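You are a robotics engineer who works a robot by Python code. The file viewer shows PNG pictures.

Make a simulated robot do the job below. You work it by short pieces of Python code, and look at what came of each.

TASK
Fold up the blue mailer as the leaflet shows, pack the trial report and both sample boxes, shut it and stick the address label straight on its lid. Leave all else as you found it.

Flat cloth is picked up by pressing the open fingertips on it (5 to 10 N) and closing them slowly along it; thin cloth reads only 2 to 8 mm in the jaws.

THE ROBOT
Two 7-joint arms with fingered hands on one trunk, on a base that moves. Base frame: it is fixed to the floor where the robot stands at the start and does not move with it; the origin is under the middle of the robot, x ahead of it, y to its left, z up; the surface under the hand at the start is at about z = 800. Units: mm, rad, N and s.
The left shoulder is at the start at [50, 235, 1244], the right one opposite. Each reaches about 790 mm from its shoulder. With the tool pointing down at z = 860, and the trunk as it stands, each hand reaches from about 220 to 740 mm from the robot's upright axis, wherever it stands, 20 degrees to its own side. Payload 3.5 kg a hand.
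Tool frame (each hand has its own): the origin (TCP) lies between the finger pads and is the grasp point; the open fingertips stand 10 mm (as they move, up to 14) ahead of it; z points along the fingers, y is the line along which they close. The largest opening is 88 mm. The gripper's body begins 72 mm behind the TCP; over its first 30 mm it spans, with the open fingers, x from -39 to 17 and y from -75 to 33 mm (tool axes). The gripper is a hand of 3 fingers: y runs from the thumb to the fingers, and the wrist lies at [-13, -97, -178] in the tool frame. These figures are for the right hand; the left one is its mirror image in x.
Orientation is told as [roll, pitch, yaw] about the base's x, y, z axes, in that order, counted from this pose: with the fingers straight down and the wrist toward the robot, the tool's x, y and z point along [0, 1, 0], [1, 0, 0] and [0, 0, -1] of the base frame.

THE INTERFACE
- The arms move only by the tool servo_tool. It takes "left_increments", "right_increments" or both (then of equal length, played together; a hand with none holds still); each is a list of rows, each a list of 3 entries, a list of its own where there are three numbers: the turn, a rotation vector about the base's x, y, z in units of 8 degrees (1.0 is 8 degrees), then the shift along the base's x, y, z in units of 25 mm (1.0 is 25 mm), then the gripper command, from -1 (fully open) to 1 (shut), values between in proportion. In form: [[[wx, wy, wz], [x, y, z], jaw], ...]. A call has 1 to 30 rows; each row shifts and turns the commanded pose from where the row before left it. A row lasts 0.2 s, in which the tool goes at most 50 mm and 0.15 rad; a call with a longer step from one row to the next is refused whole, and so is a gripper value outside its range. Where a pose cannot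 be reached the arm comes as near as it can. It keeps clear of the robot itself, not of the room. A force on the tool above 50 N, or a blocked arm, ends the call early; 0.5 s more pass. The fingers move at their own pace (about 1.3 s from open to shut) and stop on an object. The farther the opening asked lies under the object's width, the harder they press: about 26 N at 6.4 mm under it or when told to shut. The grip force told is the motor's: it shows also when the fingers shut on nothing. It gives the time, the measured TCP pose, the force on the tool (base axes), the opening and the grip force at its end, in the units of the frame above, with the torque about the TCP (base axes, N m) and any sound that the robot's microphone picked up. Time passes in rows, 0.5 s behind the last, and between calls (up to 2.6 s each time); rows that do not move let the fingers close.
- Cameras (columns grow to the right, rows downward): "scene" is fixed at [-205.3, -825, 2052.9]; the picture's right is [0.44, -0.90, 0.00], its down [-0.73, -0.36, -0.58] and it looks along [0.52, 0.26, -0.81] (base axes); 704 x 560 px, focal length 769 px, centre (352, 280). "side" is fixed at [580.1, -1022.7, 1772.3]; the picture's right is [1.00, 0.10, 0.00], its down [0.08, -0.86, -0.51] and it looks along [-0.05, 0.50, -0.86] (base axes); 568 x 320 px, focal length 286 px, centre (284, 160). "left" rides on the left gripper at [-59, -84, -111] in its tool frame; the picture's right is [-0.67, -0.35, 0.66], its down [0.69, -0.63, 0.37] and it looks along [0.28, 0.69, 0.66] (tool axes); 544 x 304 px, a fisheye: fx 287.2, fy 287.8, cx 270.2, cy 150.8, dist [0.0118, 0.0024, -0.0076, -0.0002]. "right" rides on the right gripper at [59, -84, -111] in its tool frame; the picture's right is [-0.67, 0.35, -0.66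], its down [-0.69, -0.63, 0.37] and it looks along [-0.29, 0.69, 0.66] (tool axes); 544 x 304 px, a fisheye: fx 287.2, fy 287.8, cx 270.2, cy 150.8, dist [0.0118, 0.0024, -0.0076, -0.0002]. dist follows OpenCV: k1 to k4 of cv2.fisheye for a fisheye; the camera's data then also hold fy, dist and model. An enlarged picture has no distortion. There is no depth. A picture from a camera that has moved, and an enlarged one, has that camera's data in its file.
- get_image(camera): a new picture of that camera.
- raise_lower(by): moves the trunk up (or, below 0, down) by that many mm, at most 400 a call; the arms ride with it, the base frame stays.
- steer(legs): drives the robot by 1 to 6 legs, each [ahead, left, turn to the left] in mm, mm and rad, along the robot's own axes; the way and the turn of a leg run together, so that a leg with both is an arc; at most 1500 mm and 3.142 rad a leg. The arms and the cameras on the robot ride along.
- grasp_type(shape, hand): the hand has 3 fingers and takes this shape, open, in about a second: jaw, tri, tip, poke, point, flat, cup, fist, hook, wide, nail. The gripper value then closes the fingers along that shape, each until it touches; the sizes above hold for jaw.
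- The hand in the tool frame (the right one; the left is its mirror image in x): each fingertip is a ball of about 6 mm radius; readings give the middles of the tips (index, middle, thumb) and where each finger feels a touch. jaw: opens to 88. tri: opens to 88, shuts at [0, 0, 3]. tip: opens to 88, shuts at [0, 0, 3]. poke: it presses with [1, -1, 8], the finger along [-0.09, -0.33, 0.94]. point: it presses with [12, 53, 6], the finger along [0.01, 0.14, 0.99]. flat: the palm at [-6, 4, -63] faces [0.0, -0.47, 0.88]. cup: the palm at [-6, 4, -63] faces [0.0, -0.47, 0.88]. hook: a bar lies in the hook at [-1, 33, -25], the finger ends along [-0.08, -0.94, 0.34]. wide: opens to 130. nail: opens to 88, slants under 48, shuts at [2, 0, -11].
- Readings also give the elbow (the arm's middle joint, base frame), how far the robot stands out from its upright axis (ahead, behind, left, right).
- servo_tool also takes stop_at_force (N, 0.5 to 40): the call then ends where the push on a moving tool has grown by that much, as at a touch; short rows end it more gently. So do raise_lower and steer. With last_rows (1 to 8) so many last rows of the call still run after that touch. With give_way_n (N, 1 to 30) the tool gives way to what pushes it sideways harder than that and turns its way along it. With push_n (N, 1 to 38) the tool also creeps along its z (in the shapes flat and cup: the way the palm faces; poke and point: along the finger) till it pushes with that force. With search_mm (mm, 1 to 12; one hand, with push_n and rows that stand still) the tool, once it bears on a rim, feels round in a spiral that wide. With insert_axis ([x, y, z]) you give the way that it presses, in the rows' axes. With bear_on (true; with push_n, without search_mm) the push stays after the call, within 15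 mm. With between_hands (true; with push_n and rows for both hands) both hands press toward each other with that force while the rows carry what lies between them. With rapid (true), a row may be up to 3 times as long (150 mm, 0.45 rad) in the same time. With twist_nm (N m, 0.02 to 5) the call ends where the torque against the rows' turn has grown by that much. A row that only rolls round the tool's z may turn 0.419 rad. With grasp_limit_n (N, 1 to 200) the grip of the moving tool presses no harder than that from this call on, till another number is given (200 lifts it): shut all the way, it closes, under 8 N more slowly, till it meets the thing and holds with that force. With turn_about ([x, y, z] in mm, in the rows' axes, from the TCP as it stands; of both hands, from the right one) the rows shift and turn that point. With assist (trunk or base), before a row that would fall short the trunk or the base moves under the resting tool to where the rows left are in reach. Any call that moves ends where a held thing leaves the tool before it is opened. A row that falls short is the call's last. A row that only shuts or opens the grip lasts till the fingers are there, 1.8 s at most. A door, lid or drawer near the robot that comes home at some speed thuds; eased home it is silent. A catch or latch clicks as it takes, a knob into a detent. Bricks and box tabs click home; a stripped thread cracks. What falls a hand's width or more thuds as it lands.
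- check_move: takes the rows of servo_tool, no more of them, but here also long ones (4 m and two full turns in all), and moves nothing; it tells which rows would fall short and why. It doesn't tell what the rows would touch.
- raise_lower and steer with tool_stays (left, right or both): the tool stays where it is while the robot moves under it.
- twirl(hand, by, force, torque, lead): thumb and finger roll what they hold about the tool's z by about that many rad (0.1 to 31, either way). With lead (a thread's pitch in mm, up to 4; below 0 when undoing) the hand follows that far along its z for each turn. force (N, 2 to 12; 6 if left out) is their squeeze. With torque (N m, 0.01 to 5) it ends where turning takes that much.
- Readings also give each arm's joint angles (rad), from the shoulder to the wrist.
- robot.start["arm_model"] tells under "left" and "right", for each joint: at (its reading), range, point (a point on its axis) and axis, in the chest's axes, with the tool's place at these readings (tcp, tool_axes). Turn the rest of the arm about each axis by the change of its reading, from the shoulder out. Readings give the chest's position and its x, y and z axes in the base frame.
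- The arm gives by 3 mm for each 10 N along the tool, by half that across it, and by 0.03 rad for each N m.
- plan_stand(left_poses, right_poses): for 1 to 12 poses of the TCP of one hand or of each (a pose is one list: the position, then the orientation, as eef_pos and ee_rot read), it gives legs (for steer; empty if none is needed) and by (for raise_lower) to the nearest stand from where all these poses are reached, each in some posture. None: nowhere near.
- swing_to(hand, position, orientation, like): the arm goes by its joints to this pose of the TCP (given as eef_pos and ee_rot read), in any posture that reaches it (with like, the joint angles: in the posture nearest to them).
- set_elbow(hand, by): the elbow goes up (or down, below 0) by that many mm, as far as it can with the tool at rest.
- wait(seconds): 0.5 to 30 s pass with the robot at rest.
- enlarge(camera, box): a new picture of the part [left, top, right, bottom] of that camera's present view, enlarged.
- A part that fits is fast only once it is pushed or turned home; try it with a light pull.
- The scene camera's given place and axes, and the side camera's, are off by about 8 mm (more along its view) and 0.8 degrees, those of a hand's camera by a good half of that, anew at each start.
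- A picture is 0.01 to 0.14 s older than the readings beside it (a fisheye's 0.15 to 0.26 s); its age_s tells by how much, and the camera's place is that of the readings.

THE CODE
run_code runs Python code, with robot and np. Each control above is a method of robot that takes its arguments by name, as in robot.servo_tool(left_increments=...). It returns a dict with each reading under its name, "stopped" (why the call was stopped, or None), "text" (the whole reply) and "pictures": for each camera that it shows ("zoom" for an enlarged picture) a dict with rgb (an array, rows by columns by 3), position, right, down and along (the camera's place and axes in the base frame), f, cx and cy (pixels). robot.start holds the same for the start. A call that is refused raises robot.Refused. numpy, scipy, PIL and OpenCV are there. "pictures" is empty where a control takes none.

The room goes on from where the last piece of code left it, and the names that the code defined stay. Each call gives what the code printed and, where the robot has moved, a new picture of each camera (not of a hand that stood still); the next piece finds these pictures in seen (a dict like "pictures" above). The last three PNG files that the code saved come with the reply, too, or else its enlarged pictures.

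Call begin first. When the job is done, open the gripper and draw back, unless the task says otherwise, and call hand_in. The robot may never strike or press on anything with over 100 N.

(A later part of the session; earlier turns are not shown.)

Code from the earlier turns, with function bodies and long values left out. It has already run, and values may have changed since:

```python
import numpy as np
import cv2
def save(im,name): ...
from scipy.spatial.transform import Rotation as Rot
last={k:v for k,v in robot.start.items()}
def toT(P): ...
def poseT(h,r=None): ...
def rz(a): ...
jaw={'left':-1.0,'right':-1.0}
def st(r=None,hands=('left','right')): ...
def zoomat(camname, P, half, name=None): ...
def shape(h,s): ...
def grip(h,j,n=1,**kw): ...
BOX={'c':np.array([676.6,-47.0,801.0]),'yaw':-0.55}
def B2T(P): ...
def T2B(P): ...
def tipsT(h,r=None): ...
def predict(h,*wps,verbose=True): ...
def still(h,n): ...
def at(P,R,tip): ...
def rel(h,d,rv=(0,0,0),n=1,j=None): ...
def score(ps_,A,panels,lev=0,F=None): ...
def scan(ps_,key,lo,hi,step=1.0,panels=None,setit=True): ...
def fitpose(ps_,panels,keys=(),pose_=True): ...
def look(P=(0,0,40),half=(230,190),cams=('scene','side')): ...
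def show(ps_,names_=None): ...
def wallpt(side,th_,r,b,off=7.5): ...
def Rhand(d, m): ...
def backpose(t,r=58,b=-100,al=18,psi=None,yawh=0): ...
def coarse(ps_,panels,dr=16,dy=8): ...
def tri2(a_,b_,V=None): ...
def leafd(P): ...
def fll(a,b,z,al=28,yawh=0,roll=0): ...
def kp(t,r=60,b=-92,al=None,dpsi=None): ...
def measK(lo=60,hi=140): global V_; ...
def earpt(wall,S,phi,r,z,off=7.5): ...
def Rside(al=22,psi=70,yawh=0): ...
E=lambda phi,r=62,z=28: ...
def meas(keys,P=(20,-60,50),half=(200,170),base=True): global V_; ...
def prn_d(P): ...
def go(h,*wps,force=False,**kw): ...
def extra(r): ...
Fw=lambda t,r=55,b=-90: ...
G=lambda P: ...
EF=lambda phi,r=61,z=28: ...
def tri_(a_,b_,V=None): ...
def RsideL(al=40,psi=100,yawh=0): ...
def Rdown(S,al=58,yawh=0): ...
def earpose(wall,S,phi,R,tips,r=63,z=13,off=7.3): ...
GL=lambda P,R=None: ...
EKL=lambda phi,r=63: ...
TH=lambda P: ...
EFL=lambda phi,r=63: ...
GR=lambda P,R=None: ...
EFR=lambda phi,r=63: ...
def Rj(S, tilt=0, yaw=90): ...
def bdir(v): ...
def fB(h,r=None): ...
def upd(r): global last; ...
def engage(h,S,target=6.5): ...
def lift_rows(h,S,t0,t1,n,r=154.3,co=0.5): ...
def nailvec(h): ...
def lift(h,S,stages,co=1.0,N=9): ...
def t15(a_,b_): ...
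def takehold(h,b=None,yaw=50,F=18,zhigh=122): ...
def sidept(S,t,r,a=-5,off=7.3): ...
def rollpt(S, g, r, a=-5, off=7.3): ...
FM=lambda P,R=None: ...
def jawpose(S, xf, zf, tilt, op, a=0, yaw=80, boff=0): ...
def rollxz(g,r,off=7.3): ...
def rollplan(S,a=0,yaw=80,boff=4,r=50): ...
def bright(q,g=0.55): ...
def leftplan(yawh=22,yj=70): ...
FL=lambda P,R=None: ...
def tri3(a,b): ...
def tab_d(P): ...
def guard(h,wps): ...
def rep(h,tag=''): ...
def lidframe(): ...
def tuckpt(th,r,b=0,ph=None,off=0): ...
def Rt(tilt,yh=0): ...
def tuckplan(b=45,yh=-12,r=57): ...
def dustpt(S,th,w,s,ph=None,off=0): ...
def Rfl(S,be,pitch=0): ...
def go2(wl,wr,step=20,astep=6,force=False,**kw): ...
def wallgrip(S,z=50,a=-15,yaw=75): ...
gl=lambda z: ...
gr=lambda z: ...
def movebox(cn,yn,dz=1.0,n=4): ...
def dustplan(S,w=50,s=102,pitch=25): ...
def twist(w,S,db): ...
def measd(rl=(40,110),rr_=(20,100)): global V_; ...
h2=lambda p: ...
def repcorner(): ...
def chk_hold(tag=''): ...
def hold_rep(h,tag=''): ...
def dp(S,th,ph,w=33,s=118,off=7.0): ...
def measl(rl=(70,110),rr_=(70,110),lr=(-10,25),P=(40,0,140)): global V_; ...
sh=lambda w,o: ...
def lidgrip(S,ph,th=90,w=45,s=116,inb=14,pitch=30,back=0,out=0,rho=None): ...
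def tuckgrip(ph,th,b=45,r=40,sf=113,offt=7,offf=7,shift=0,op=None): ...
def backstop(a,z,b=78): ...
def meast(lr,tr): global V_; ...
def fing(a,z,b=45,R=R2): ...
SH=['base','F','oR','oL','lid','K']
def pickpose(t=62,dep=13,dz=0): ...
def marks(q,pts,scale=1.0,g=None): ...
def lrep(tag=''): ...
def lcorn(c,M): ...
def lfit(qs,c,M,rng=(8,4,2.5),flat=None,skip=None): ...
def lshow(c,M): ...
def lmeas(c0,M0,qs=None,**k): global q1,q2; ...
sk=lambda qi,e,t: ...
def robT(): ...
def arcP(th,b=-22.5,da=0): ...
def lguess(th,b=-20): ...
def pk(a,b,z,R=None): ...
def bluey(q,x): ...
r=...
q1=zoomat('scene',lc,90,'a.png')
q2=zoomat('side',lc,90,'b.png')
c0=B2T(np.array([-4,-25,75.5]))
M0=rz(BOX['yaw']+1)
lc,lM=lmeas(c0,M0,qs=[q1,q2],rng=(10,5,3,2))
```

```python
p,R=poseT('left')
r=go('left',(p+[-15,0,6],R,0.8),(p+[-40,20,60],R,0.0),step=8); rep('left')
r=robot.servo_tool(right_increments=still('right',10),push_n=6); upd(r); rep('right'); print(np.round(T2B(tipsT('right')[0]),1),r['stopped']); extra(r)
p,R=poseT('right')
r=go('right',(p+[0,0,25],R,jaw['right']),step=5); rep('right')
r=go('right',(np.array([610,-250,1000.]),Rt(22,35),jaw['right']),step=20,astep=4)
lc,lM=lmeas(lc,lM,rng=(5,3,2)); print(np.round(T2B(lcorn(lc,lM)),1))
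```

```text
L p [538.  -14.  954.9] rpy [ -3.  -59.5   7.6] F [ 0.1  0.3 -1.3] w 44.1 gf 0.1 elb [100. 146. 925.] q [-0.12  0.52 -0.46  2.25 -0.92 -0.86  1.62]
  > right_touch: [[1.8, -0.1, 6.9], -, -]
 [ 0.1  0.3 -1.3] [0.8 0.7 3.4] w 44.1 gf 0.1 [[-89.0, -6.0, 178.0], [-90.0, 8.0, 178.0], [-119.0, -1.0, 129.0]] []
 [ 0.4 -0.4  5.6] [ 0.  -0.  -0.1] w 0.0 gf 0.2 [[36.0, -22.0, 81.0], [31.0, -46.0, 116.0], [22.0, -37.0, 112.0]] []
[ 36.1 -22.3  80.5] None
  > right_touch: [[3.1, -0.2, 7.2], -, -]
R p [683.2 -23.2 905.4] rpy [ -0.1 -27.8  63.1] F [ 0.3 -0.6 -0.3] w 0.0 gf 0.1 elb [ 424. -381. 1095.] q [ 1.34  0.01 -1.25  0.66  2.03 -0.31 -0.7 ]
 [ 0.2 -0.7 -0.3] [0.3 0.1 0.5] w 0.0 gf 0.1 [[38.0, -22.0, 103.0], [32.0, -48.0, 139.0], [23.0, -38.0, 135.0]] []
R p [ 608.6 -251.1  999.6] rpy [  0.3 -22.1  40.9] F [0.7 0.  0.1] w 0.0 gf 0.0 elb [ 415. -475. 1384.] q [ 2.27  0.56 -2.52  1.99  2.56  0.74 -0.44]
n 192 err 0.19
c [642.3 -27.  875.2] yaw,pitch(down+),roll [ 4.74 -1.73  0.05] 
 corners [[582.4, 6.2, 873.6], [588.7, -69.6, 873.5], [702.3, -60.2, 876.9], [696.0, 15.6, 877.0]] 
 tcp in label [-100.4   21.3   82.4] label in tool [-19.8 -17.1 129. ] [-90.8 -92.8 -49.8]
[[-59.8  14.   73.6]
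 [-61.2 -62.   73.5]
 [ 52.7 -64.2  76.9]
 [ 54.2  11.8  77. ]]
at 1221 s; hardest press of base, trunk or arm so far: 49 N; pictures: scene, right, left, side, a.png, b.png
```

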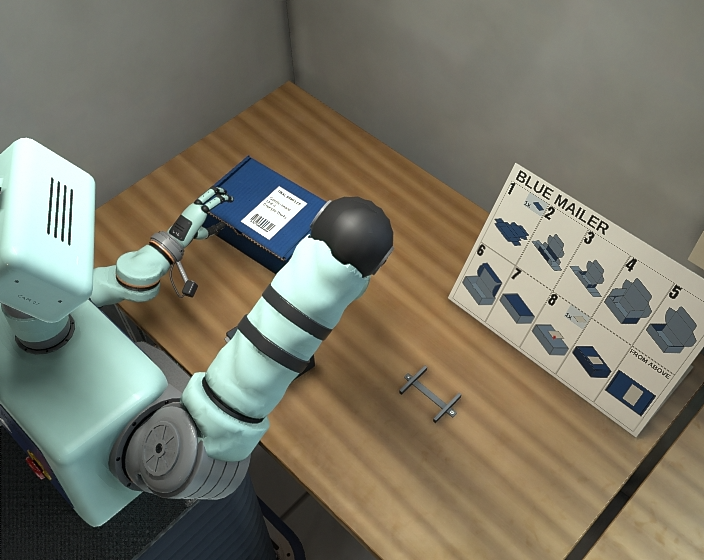

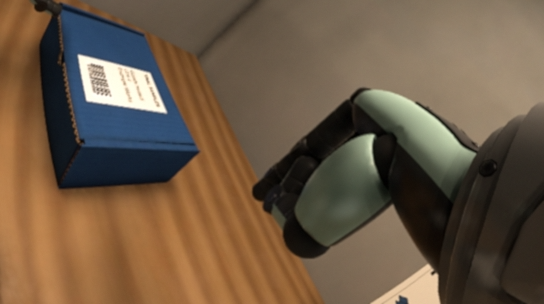

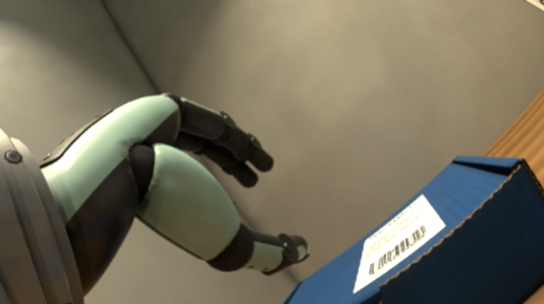

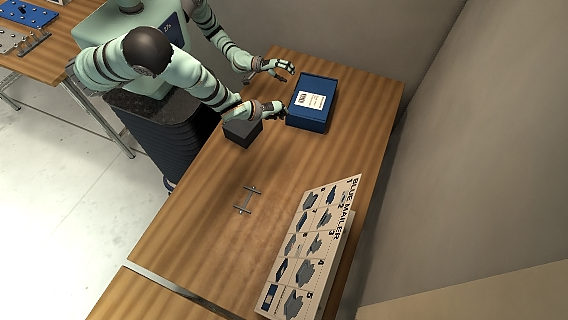

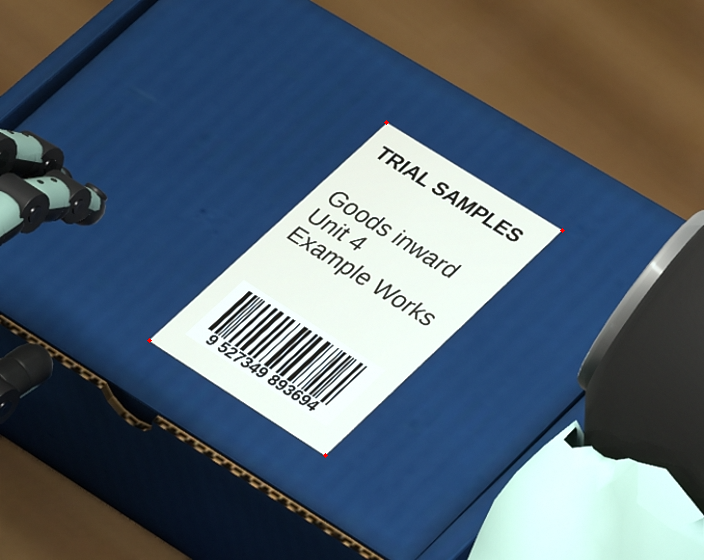

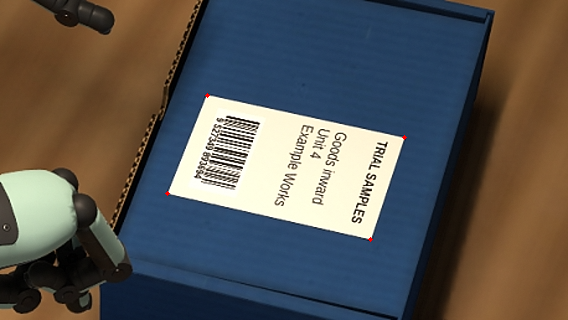

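```python
wr=[(np.array([520,-480,1020.]),Rt(15,10),jaw['right'])]
predict('right',*wr,verbose=True); print(guard('right',wr))
PKL=np.array([-1,-1,8.]); RpL=Rt(20,-5)
def pl(a,b,z): return (at(B2T(np.array([a,b,z])),RpL,PKL),RpL,-1.0)
wl=[(np.array([560,-14,1000.]),Rt(50,0),0.0),pl(-3,-25,150),pl(-3,-25,75),pl(42,-50,75),pl(-48,-50,75),pl(-48,0,75),pl(42,0,75)]
predict('left',*wl,verbose=True); print(guard('left',wl))
```

```text
right err 0.096 elbow [ 280. -717. 1334.] wrist [ 380. -529. 1141.] q [ 2.13  1.53 -2.54  2.48  2.83  0.88 -1.34]
['ik 0.096']
left err 0.000 elbow [159. 148. 925.] wrist [ 361.  -20. 1042.] q [ 0.05  0.52 -0.38  2.4  -0.27 -1.16  1.22]
left err 0.000 elbow [283. 125. 950.] wrist [ 489.  -14. 1094.] q [ 0.45  0.47 -0.25  2.05  0.58 -1.6   1.04]
left err 0.000 elbow [253. 129. 938.] wrist [ 489.  -14. 1019.] q [ 0.35  0.48 -0.35  1.92  0.38 -1.32  1.01]
left err 0.000 elbow [296. 106. 949.] wrist [ 536.  -34. 1019.] q [ 0.5   0.43 -0.38  1.72  0.35 -1.26  1.  ]
left err 0.000 elbow [226. 113. 921.] wrist [ 447.  -43. 1019.] q [ 0.27  0.42 -0.4   2.06  0.3  -1.42  1.07]
left err 0.000 elbow [208. 152. 935.] wrist [ 442.    7. 1019.] q [ 0.21  0.54 -0.32  2.09  0.39 -1.33  1.02]
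left err 0.000 elbow [280. 142. 957.] wrist [ 531.   16. 1019.] q [ 0.45  0.54 -0.33  1.75  0.44 -1.19  0.95]
[]
at 1221 s; hardest press of base, trunk or arm so far: 49 N; pictures: none, as the robot has not moved
```

```python
r=robot.set_elbow(hand='right',by=-250); upd(r); st(r,['right']); print(r['stopped'])
predict('right',*wr,verbose=True); print(guard('right',wr))
```

```text
R p [ 608.7 -251.1  999.3] rpy [  0.  -21.9  40.7] F [ 0.2  0.8 -0.2] w 0.0 gf 0.0 elb [ 425. -544. 1344.] q [ 2.06  0.76 -2.24  1.99  2.85  0.65 -0.95]
None
right err 0.093 elbow [ 281. -715. 1336.] wrist [ 379. -528. 1142.] q [ 2.12  1.52 -2.54  2.48  2.83  0.88 -1.34]
['ik 0.093']
at 1222 s; hardest press of base, trunk or arm so far: 49 N; pictures: scene, side
```

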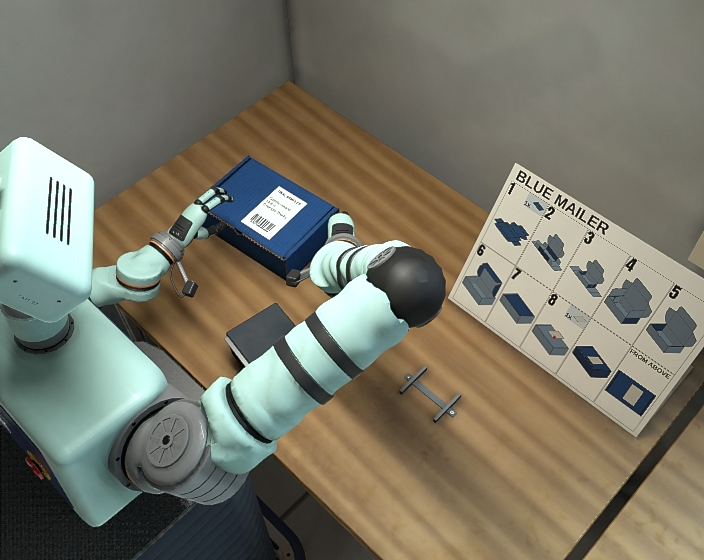

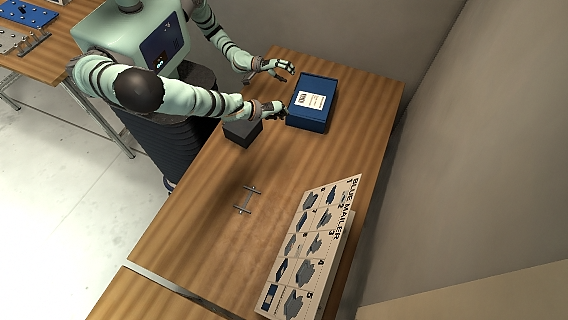

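```python
wr=[(np.array([590,-350,1050.]),Rt(25,28),jaw['right'])]
b=guard('right',wr); print(b)
if not b: r=go('right',*wr,step=20,astep=4)
r=go('left',wl[0],step=15,astep=4)
shape('left','poke')
r=go('left',pl(-3,-25,150),step=15,astep=4)
r=go('left',pl(-3,-25,92),step=8,astep=4); print(last['left_fingertips']); rep('left')
def press(a,b,N=8,n=10):
    go('left',pl(a,b,90),step=8,quiet=True)
    go('left',pl(a,b,68),step=2,stop_at_force=1.5,quiet=True)
    t0=T2B(tipsT('left')[0])
    r=robot.servo_tool(left_increments=still('left',n),push_n=N); upd(r)
    t1=T2B(tipsT('left')[0]); f=fB('left'); 
    print((a,b),'touch',np.round(t0,1),'pressed',np.round(t1,1),'F',np.round(f,1),np.round(toT(r['left_force']),1),r['stopped'],[l for l in r['text'].split('\n') if 'heard' in l or 'sound' in l])
    p,R=poseT('left'); go('left',(p+[0,0,16],R,-1.0),step=5,quiet=True)
press(-3,-25)
lc,lM=lmeas(lc,lM,rng=(5,3,2)); print(np.round(T2B(lcorn(lc,lM)),1))
```

```text
[]
R p [ 590.7 -350.  1050.6] rpy [  0.1 -25.   33.7] F [0.1 0.7 0.3] w 0.0 gf 0.1 elb [ 358. -633. 1373.] q [ 2.19  1.13 -2.36  2.24  2.81  0.66 -1.01]
L p [559.  -13.9 999.1] rpy [  0.1 -50.2   6. ] F [ 0.5 -0.  -0.5] w 44.3 gf 0.1 elb [155. 151. 929.] q [ 0.04  0.53 -0.39  2.39 -0.3  -1.15  1.25]
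left poke [[-0.8, 6.4, 4.0], [8.0, -3.2, -34.0], [-9.1, 2.2, -32.1]] 0.0
L p [641.4 -24.2 958.8] rpy [ -0.1 -19.7   0.5] F [ 0.9 -0.1  0. ] w 0.0 gf 0.0 elb [283. 131. 956.] q [ 0.46  0.5  -0.26  2.05  0.6  -1.6   1.06]
L p [641.7 -26.4 898.6] rpy [ -0.5 -20.1   1.1] F [-0.4 -0.8  0.1] w 0.0 gf 0.1 elb [256. 131. 943.] q [ 0.37  0.5  -0.34  1.96  0.42 -1.37  1.04]
[[-2.4, -0.3, 2.9], [8.2, -4.1, -40.1], [-5.5, -2.5, -33.5]]
 [-0.5 -0.8  0.1] [-0.2  0.4  0.1] w 0.0 gf 0.1 [[-4.0, -27.0, 96.0], [-21.0, -14.0, 135.0], [-18.0, -28.0, 129.0]] []
(-3, -25) touch [ -4.8 -27.   81.3] pressed [ -5.7 -26.4  80.7] F [ 0.1 -0.1  7.3] [-0.3 -0.4  8.4] None []
n 165 err 0.24
c [642.4 -27.  875.3] yaw,pitch(down+),roll [ 4.76 -1.66 -0.  ] 
 corners [[582.5, 6.2, 873.7], [588.8, -69.6, 873.7], [702.3, -60.1, 877.0], [696.0, 15.6, 877.0]] 
 tcp in label [-0.6  1.6 19.8] label in tool [-1.6 -5.6 19. ] [-121.4 -112.7  -18.5]
[[-59.7  14.   73.7]
 [-61.2 -62.   73.7]
 [ 52.8 -64.1  77. ]
 [ 54.2  11.9  77. ]]
at 1238 s; hardest press of base, trunk or arm so far: 49 N; pictures: scene, right, left, side, a.png, b.png
```

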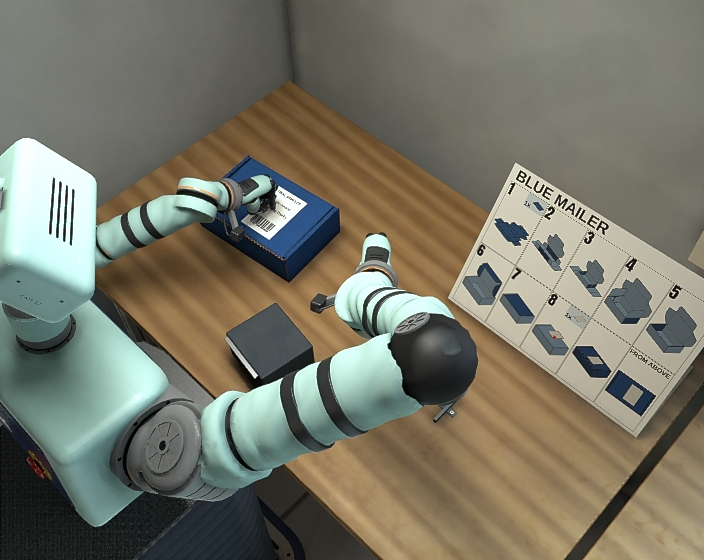

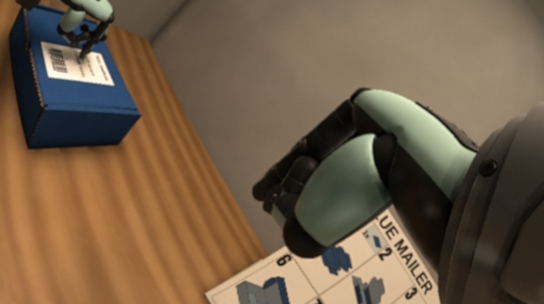

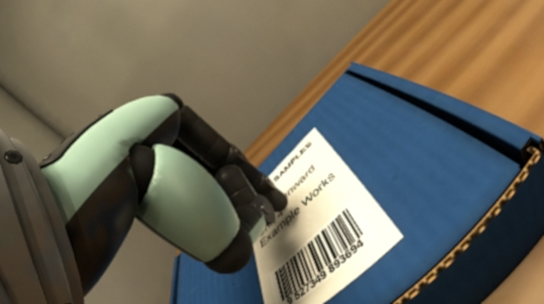

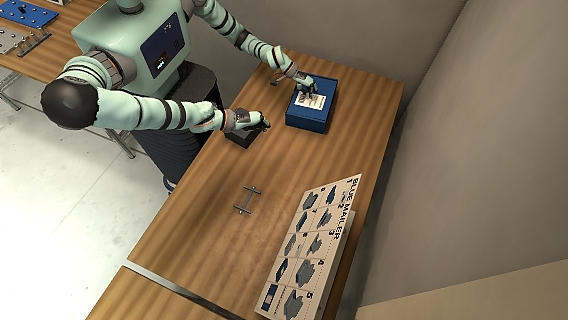

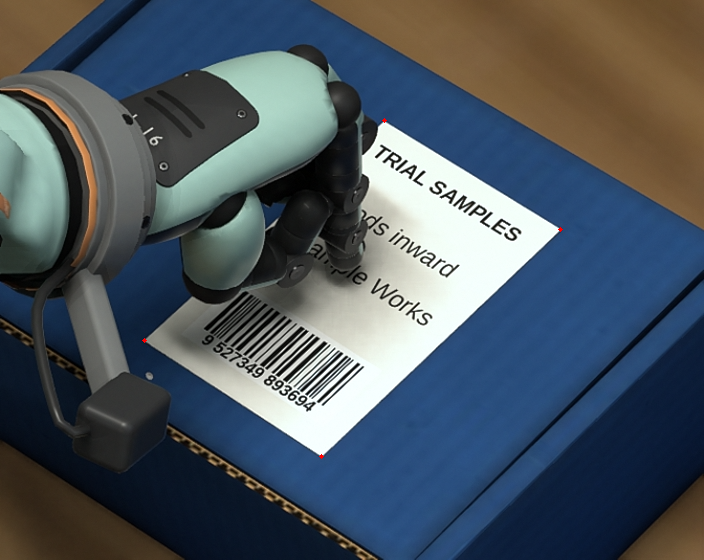

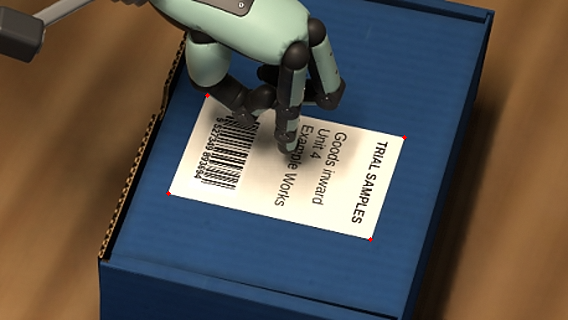

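```python
spots=[(21,-24),(44,-24),(44,1),(21,1),(-2,1),(-25,1),(-47,2),(-47,-23),(-25,-24),(-47,-48),(-25,-49),(-2,-49),(21,-50),(44,-50)]
for a,b in spots: press(a,b,N=10,n=9)
press(-2,-24,N=13,n=14)
lc,lM=lmeas(lc,lM,rng=(5,3,2)); print(np.round(T2B(lcorn(lc,lM)),1))
```

```text
(21, -24) touch [ 20.7 -24.5  81.5] pressed [ 20.6 -25.2  81.1] F [-1.  -0.9  8.8] [ 0.3 -1.5  9.8] None []
(44, -24) touch [ 40.8 -24.2  82.7] pressed [ 42.  -26.3  81.7] F [-0.5  0.7  9.2] [0.3 0.2 8.5] None []
(44, 1) touch [39.2  0.2 83.2] pressed [42.1  1.6 81.3] F [-0.2  1.   9.1] [ 1.6  0.9 10.4] None []
(21, 1) touch [20.5 -0.2 82.7] pressed [21.7  0.2 81.6] F [-1.5 -1.   9.3] [-0.9 -1.4  9.3] None []
(-2, 1) touch [-5.3  1.  81. ] pressed [-4.3  1.9 81.6] F [-1.   0.6  9.2] [-3.3  0.7 10.3] None []
(-25, 1) touch [-26.2  -0.7  81.6] pressed [-29.2   0.6  80.4] F [-0.2  0.7  9. ] [ 0.2 -0.7 10.2] None []
(-47, 2) touch [-47.6   0.6  79.2] pressed [-47.6   1.   79.5] F [-1.2 -0.5  9.2] [-1.9 -1.1 11.1] None []
(-47, -23) touch [-44.8 -23.2  81.2] pressed [-46.4 -24.1  80.2] F [-1.3 -0.3  9.6] [-0.3 -0.5  9.9] None []
(-25, -24) touch [-26.8 -25.3  82.9] pressed [-26.9 -25.4  80. ] F [1.4 0.1 9.8] [ 3.8  1.  10.8] None []
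(-47, -48) touch [-46.5 -49.3  81.5] pressed [-46.7 -49.7  81.1] F [-0.4 -0.6  9.5] [0.8 0.1 9.9] None []
(-25, -49) touch [-26.1 -50.   81.5] pressed [-25.1 -50.4  79.9] F [-1.9  0.6  9.4] [-2.9  0.8 11.2] None []
(-2, -49) touch [ -2.3 -48.8  80.3] pressed [ -2.2 -48.3  80.2] F [-0.5  0.7  9.3] [ 0.3  1.5 10.4] None []
(21, -50) touch [ 17.2 -49.3  81. ] pressed [ 18.4 -49.8  82.2] F [-0.9  0.5  8.6] [-1.2 -0.8 10.1] None []
(44, -50) touch [ 42.5 -50.7  84.5] pressed [ 42.6 -50.7  80.1] F [-0.9 -0.6  9.1] [-0.7 -1.2  9.4] None []
(-2, -24) touch [ -1.9 -24.4  81. ] pressed [ -3.  -25.8  79.2] F [-0.5 -0.2 12.2] [-2.8  0.8 13.9] None []
n 165 err 0.23
c [642.5 -27.  875.3] yaw,pitch(down+),roll [ 4.77 -1.67  0.01] 
 corners [[582.5, 6.2, 873.7], [588.9, -69.6, 873.7], [702.4, -60.1, 877.0], [696.1, 15.6, 877.0]] 
 tcp in label [-0.1  2.9 17.5] label in tool [-2.9 -5.2 16.7] [-121.2 -112.6  -18.3]
[[-59.7  14.   73.7]
 [-61.1 -62.   73.7]
 [ 52.9 -64.1  77. ]
 [ 54.3  11.9  77. ]]
at 1342 s; hardest press of base, trunk or arm so far: 49 N; pictures: scene, side, a.png, b.png
```

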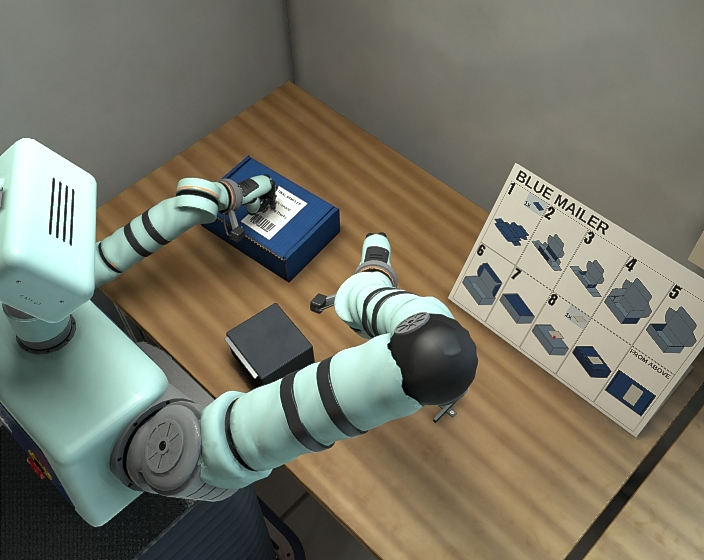

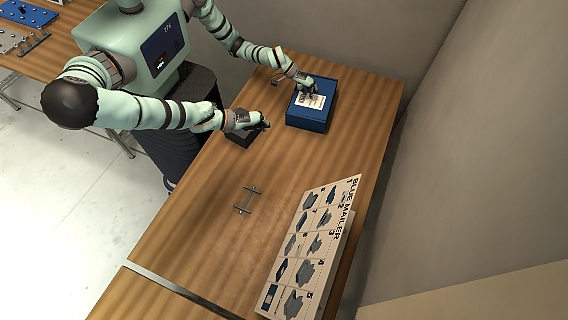

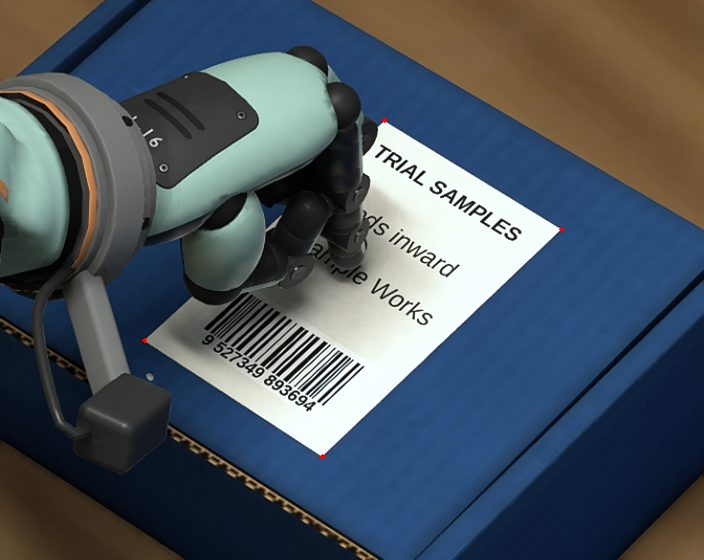

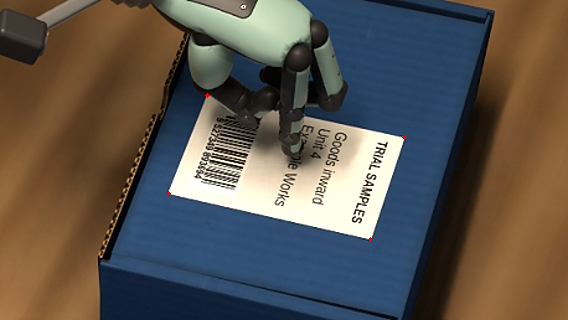

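```python
go('left',pl(-25,-35,90),step=8,quiet=True)
go('left',pl(-25,-35,68),step=2,stop_at_force=1.5,quiet=True)
r=robot.servo_tool(left_increments=still('left',5),push_n=2.5); upd(r); rep('left')
for k in range(3):
    r=robot.servo_tool(left_increments=rel('left',rz(BOX['yaw'])@np.array([0,4,0]),n=4),push_n=2.5); upd(r); rep('left',k)
p,R=poseT('left'); go('left',(p+[0,0,20],R,-1.0),step=5,quiet=True)
r=go('left',(np.array([540,20,1020.]),Rt(35,0),-1.0),step=15,astep=4)
lc,lM=lmeas(lc,lM,rng=(5,3,2)); print(np.round(T2B(lcorn(lc,lM)),1))
```

```text
[-0.9 -0.2  2.6] [ 0.   0.  -0.1] w 0.0 gf 0.1 [[-25.0, -39.0, 81.0], [-44.0, -27.0, 119.0], [-41.0, -41.0, 114.0]] []
0 [ 0.1 -0.8  1.8] [-0.7 -0.2  0.2] w 0.0 gf 0.0 [[-24.0, -34.0, 81.0], [-43.0, -22.0, 120.0], [-41.0, -36.0, 114.0]] []
1 [-0.2 -0.1  2.4] [-0.4 -0.1  0.2] w 0.0 gf 0.1 [[-27.0, -29.0, 81.0], [-43.0, -17.0, 120.0], [-41.0, -31.0, 114.0]] []
2 [-0.6 -1.   2.1] [ 0.2 -0.7 -0.3] w 0.0 gf 0.0 [[-27.0, -26.0, 80.0], [-44.0, -14.0, 119.0], [-41.0, -27.0, 114.0]] []
GUARD left ['ik 0.050']
Traceback (most recent call last):
  File "code207", line 7, in <module>
    r=go('left',(np.array([540,20,1020.]),Rt(35,0),-1.0),step=15,astep=4)
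  File "code56", line 25, in go
    if not force: raise RuntimeError('guard')
                  ^^^^^^^^^^^^^^^^^^^^^^^^^^^
RuntimeError: guard
at 1352 s; hardest press of base, trunk or arm so far: 49 N; pictures: scene, left, side
```

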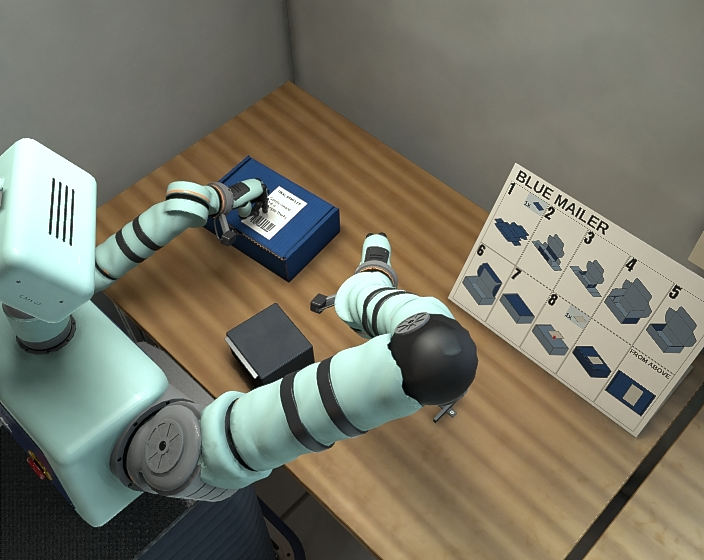

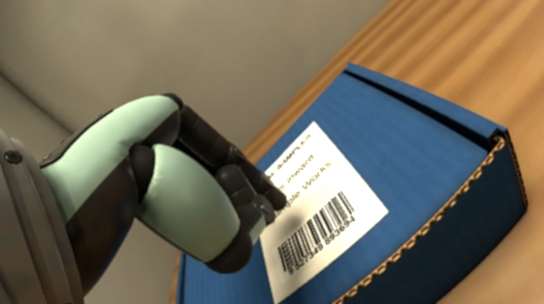

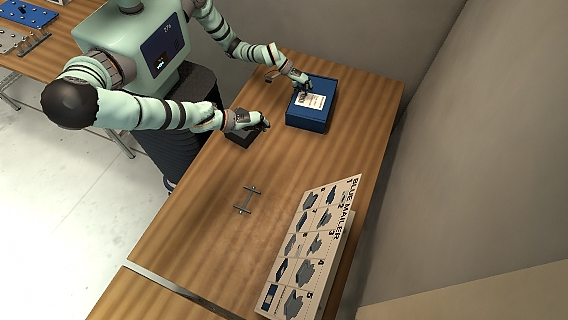

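```python
r=go('left',pl(-10,-25,160),step=12)
lc,lM=lmeas(lc,lM,rng=(5,3,2)); print(np.round(T2B(lcorn(lc,lM)),1))
shape('left','flat'); r=robot.wait(seconds=0.6); upd(r); print(last['left_fingertips'], np.round(T2B(tipsT('left')),1))
q2=zoomat('side',poseT('left')[0]+[0,0,40],130,'b.png'); q1=zoomat('scene',poseT('left')[0]+[0,0,40],130,'a.png')
```

```text
L p [634.2 -26.  967.8] rpy [  0.1 -20.1   1.1] F [-0.1  0.4  0.8] w 0.0 gf 0.0 elb [271.  83. 929.] q [ 0.42  0.31 -0.13  2.09  0.55 -1.68  0.89]
n 192 err 0.21
c [642.5 -27.  875.3] yaw,pitch(down+),roll [ 4.76 -1.65  0.01] 
 corners [[582.5, 6.2, 873.7], [588.8, -69.6, 873.7], [702.4, -60.1, 877.0], [696.1, 15.6, 877.0]] 
 tcp in label [-5.5  1.6 92.7] label in tool [ -1.2 -23.9  89.7] [-120.7 -113.3  -18.3]
[[-59.7  14.   73.7]
 [-61.1 -61.9  73.7]
 [ 52.8 -64.1  77. ]
 [ 54.3  11.9  77. ]]
left flat [[-8.8, 75.8, -14.0], [9.1, 83.2, -10.2], [-37.0, 44.8, -38.5]] 80.8
[[-9.2, 77.5, -18.0], [8.8, 89.7, -15.3], [-33.9, 48.0, -39.6]] [[ 55.1 -38.4 209.3]
 [ 68.9 -21.5 210.9]
 [ 18.1 -60.2 219.4]]
at 1355 s; hardest press of base, trunk or arm so far: 49 N; pictures: scene, left, side, b.png, a.png
```

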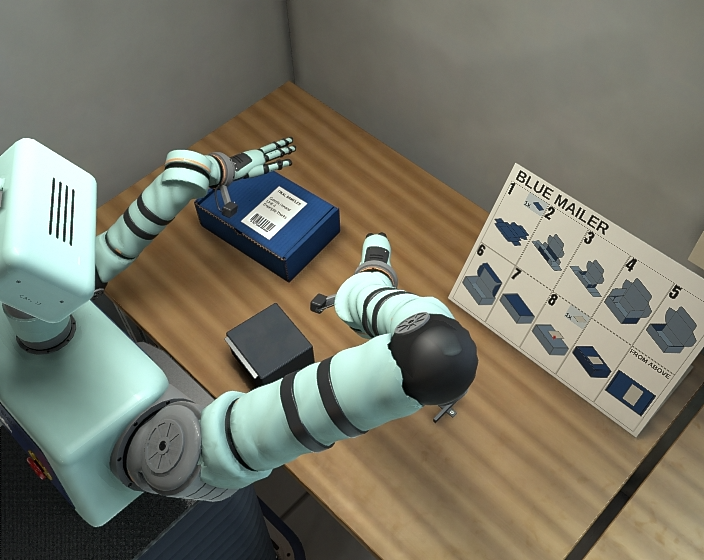

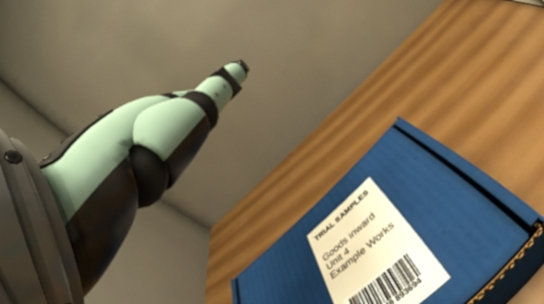

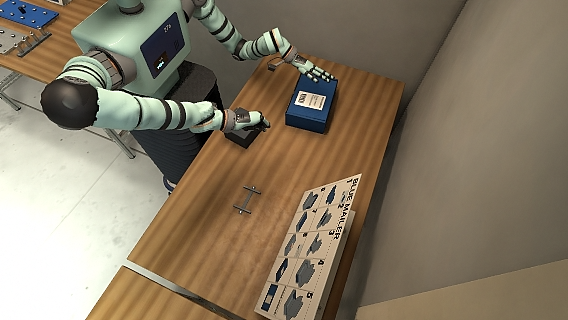

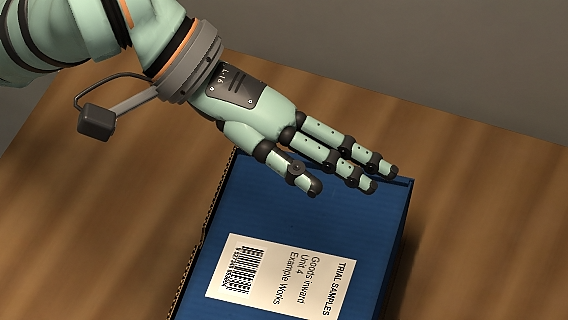

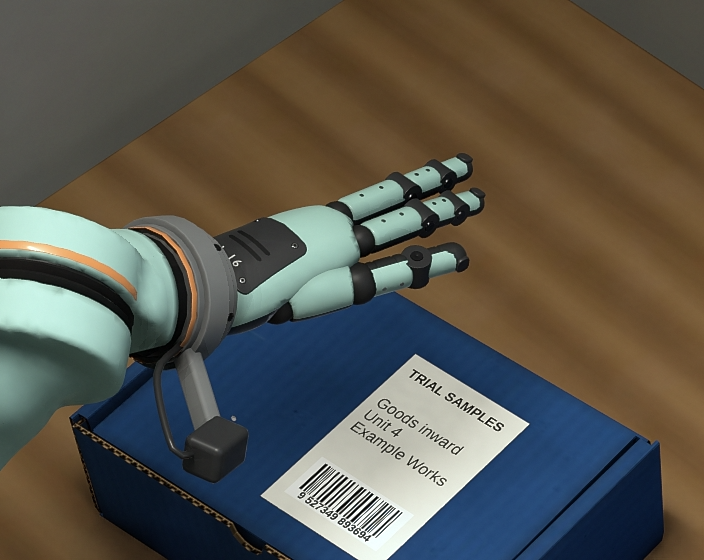

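```python
TF=np.array([0,84,-17.]); RF=Rt(15,-3)
def pf(a,b,z): return (at(B2T(np.array([a,b,z])),RF,TF),RF,-1.0)
r=go('left',pf(20,-27,100),step=12,astep=3); rep('left')
r=go('left',pf(20,-27,72),step=2,stop_at_force=1.5); rep('left'); print(last.get('left_touch'))
r=robot.servo_tool(left_increments=still('left',5),push_n=2); upd(r); rep('left'); print(last.get('left_touch'))
for k in range(4):
    r=robot.servo_tool(left_increments=rel('left',rz(BOX['yaw'])@np.array([0,2.5,0]),n=3)+still('left',3),push_n=2); upd(r); rep('left',k)
    if abs(fB('left')[1])>2.6: break
p,R=poseT('left'); go('left',(p+[0,0,30],R,-1.0),step=6,quiet=True)
r=go('left',pf(40,-10,200),step=15)
lc,lM=lmeas(lc,lM,rng=(8,5,3,2)); print(np.round(T2B(lcorn(lc,lM)),1))
```

```text
L p [588.5 -29.5 863.3] rpy [ -0.1 -15.4   2.6] F [-0.6 -0.4 -0.7] w 0.2 gf 0.2 elb [202.  87. 909.] q [ 0.19  0.31 -0.26  2.05  0.35 -1.44  0.9 ]
 [-0.6 -0.3 -0.7] [-0.3 -0.6 -0.1] w 0.2 gf 0.2 [[15.0, -37.0, 104.0], [25.0, -18.0, 102.0], [-24.0, -58.0, 114.0]] []
L p [587.9 -32.5 841.8] rpy [ -0.4 -15.2   2.7] F [ 0.2 -1.   1.2] w 80.7 gf 0.0 elb [196.  91. 906.] q [ 0.17  0.33 -0.28  2.    0.31 -1.36  0.91]
STOPPED stopped in row 14 (left hand): the force on the tool changed by as much as was asked; the commanded pose now lies on the row's line, as far along as the tool got
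  > left_touch: [-, [8.5, 87.9, -12.2], -]
 [ 0.1 -1.   1.2] [-0.   0.2  0.3] w 80.7 gf 0.0 [[13.0, -39.0, 83.0], [24.0, -20.0, 81.0], [-24.0, -60.0, 93.0]] []
[None, [8.5, 87.9, -12.2], None]
 [-0.4  0.   2.5] [0.  0.1 0. ] w 0.0 gf 0.0 [[14.0, -37.0, 82.0], [25.0, -20.0, 82.0], [-24.0, -60.0, 94.0]] []
[None, [8.6, 87.8, -10.5], None]
0 [-0.6 -0.7  1.4] [ 0.  -0.2 -0. ] w 0.0 gf 0.0 [[14.0, -34.0, 83.0], [25.0, -17.0, 81.0], [-23.0, -57.0, 93.0]] []
1 [-0.5 -0.5  2. ] [ 0.1 -0.1 -0. ] w 0.0 gf 0.0 [[15.0, -31.0, 83.0], [25.0, -14.0, 80.0], [-24.0, -53.0, 92.0]] []
2 [ 0.1 -1.2  2.3] [-0.2  0.2 -0.1] w 0.0 gf 0.1 [[15.0, -31.0, 85.0], [23.0, -14.0, 81.0], [-24.0, -53.0, 94.0]] []
3 [-0.1 -1.3  2.2] [ 0.   0.3 -0.1] w 0.0 gf 0.0 [[15.0, -28.0, 84.0], [24.0, -11.0, 80.0], [-24.0, -50.0, 93.0]] []
L p [608.4 -11.7 962.2] rpy [  0.3 -14.8   2.9] F [ 0.4 -0.1  0.1] w 0.0 gf 0.0 elb [265.  79. 925.] q [ 0.39  0.29 -0.08  2.15  0.65 -1.86  0.94]
n 192 err 0.21
c [642.5 -27.  875.3] yaw,pitch(down+),roll [ 4.75 -1.65  0.01] 
 corners [[582.5, 6.2, 873.7], [588.8, -69.6, 873.7], [702.4, -60.1, 877.0], [696.1, 15.6, 877.0]] 
 tcp in label [-30.2  18.   87.8] label in tool [-17.4   9.9  92.4] [-122.2 -118.3  -13.9]
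[[-59.6  14.1  73.7]
 [-61.1 -61.9  73.7]
 [ 52.8 -64.1  77. ]
 [ 54.3  11.9  77. ]]
at 1372 s; hardest press of base, trunk or arm so far: 49 N; pictures: scene, left, side, a.png, b.png
```

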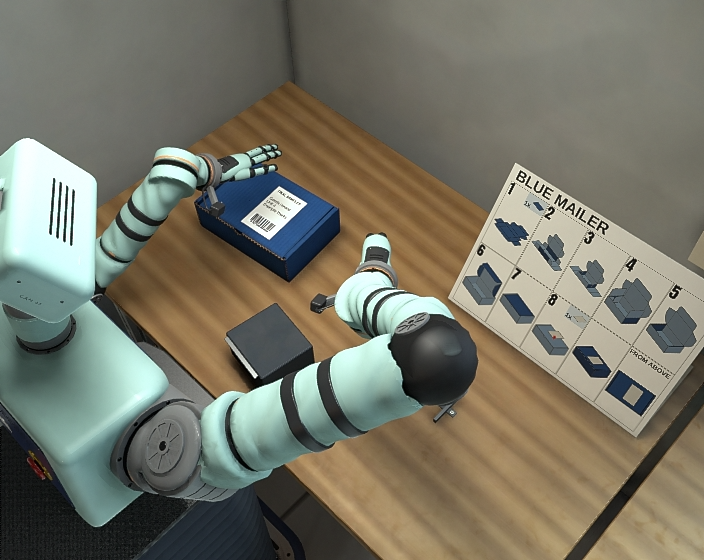

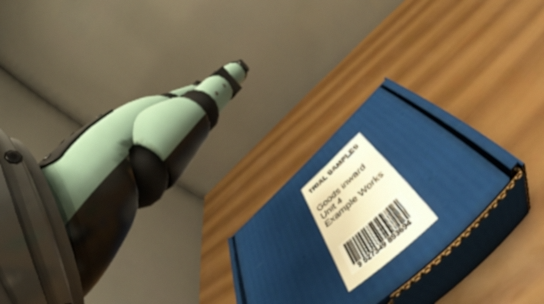

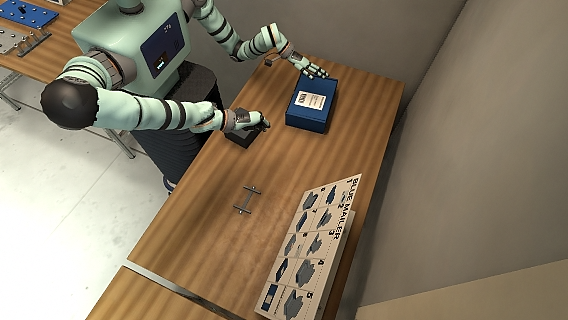

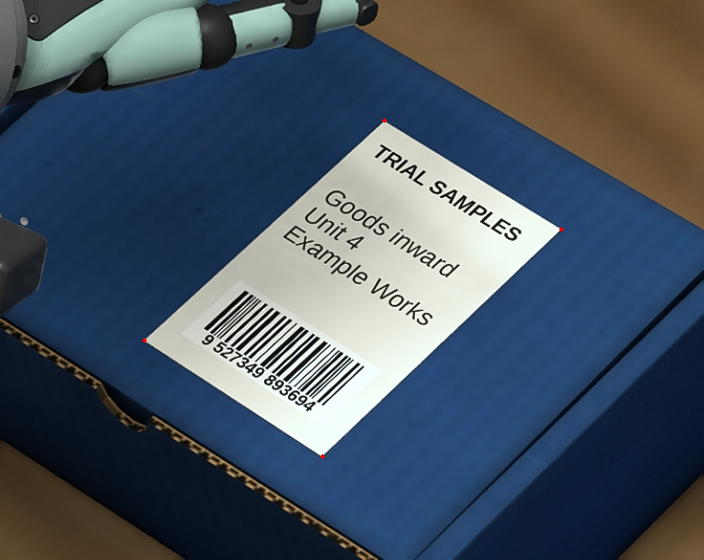

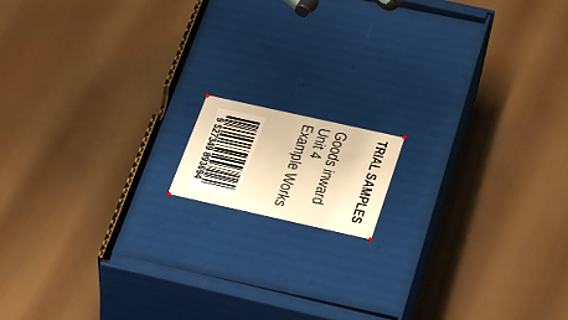

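```python
shape('left','jaw'); shape('right','jaw')
r=robot.steer(legs=[[-200.,0,0]],stop_at_force=15); upd(r); print(r['stopped'],robT()); st()
r=robot.wait(seconds=5); upd(r)
V_=look(); fitpose(V_,SH,keys=['lid'])
lc,lM=lmeas(lc,lM,rng=(5,3,2)); print(np.round(T2B(lcorn(lc,lM)),1), 'label-box yaw',round(Rot.from_matrix(lM).as_euler('ZYX',degrees=True)[0]-BOX['yaw'],2))
qb=zoomat('scene',B2T(np.array([0,0,50.])),135,'a.png'); qs_=zoomat('side',B2T(np.array([0,0,50.])),135); save(cv2.resize(bright(qs_,0.8),None,fx=1.6,fy=1.6,interpolation=cv2.INTER_CUBIC),'b.png')
save(np.array(robot.start['pictures']['scene']['rgb']),'c.png')
```

```text
left jaw [[-5.2, 49.8, 1.9], [9.2, 52.6, 3.1], [-9.5, -43.2, 2.3]] 83.8
right jaw [[3.8, 47.1, 3.0], [-8.8, 43.9, 3.9], [-0.4, -47.2, 2.1]] 79.1
None (array([ -99. , -234.9]), 0.004)
L p [406.3  -9.7 962.9] rpy [  0.3 -14.8   2.9] F [-0.8  0.9  0. ] w 81.8 gf 0.0 elb [ 62.  76. 923.] q [ 0.39  0.29 -0.08  2.15  0.65 -1.86  0.94]
R p [ 388.1 -349.9 1050.6] rpy [  0.1 -24.9  33.7] F [0.9 0.2 0.3] w 82.4 gf 0.0 elb [ 156. -631. 1370.] q [ 2.2   1.13 -2.37  2.24  2.81  0.66 -1.01]
box [643.26  -1.67 800.  ] 5.89 {'lid': np.float64(91.5)}
n 192 err 0.21
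c [642.5 -27.  875.3] yaw,pitch(down+),roll [ 4.75 -1.65  0.  ] 
 corners [[582.5, 6.2, 873.7], [588.8, -69.6, 873.7], [702.4, -60.1, 877.0], [696.1, 15.6, 877.0]] 
 tcp in label [-231.1   36.7   94.1] label in tool [-30.  204.6 144.5] [-122.2 -118.4  -13.9]
[[-59.6  14.   73.7]
 [-61.1 -62.   73.7]
 [ 52.8 -64.2  77. ]
 [ 54.3  11.8  77. ]] label-box yaw -1.13
at 1387 s; hardest press of base, trunk or arm so far: 49 N; pictures: scene, right, left, side, a.png, b.png, c.png
```

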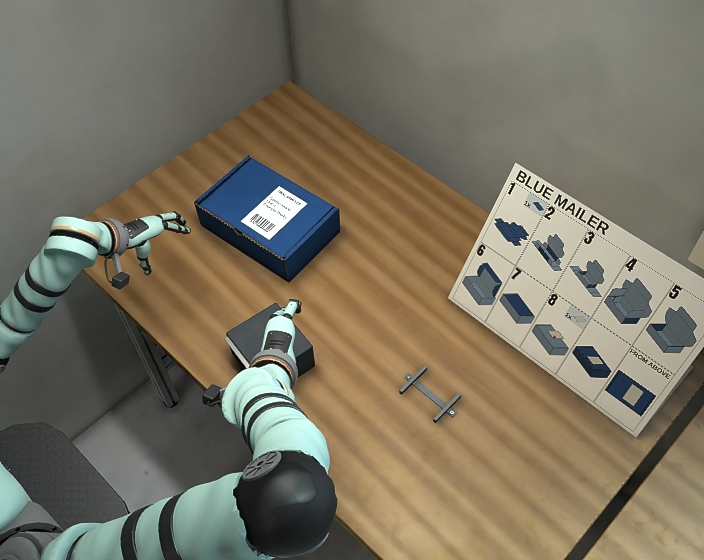

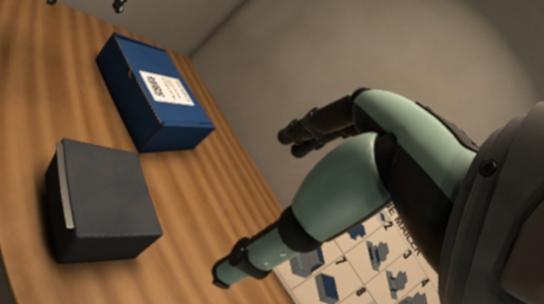

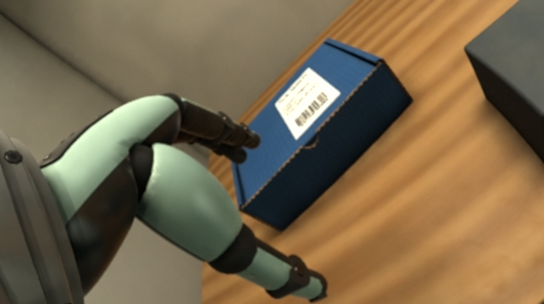

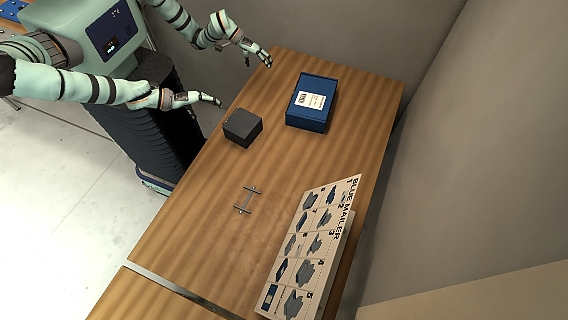

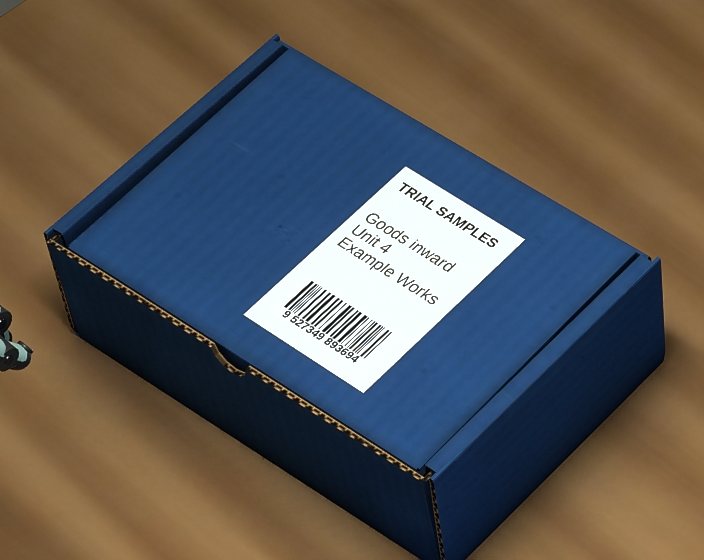

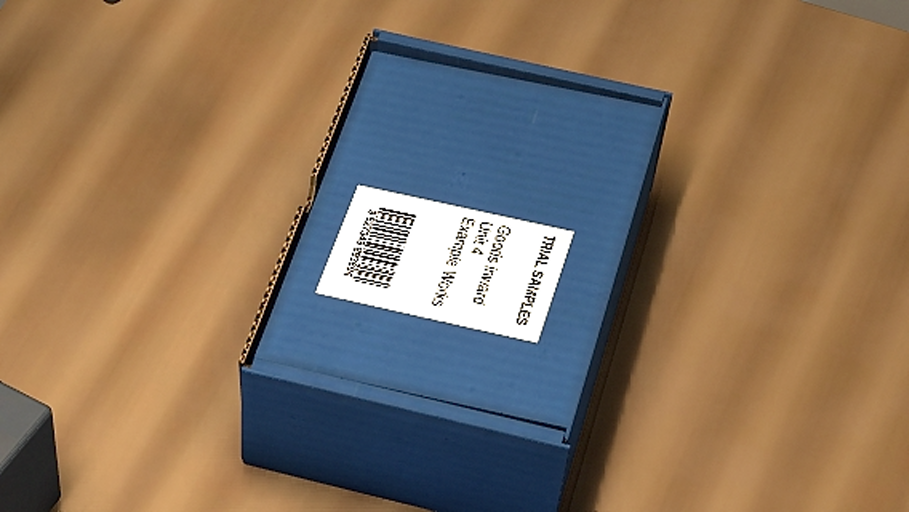

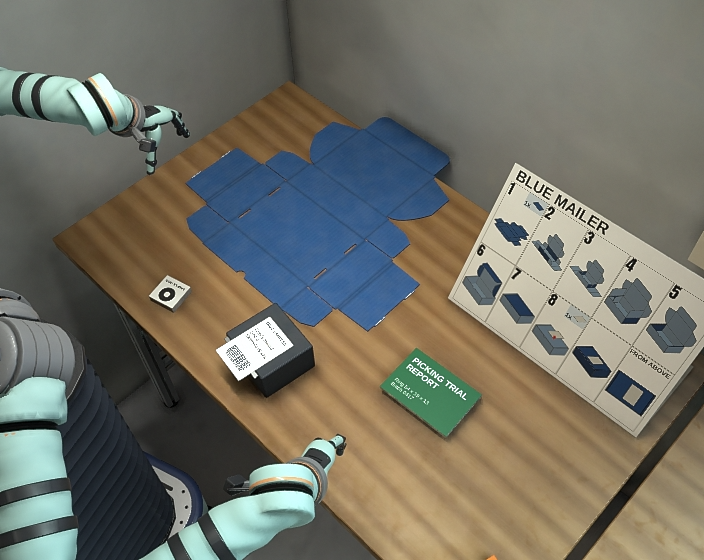

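Request:
hand_in()

```text
Handed in.
```

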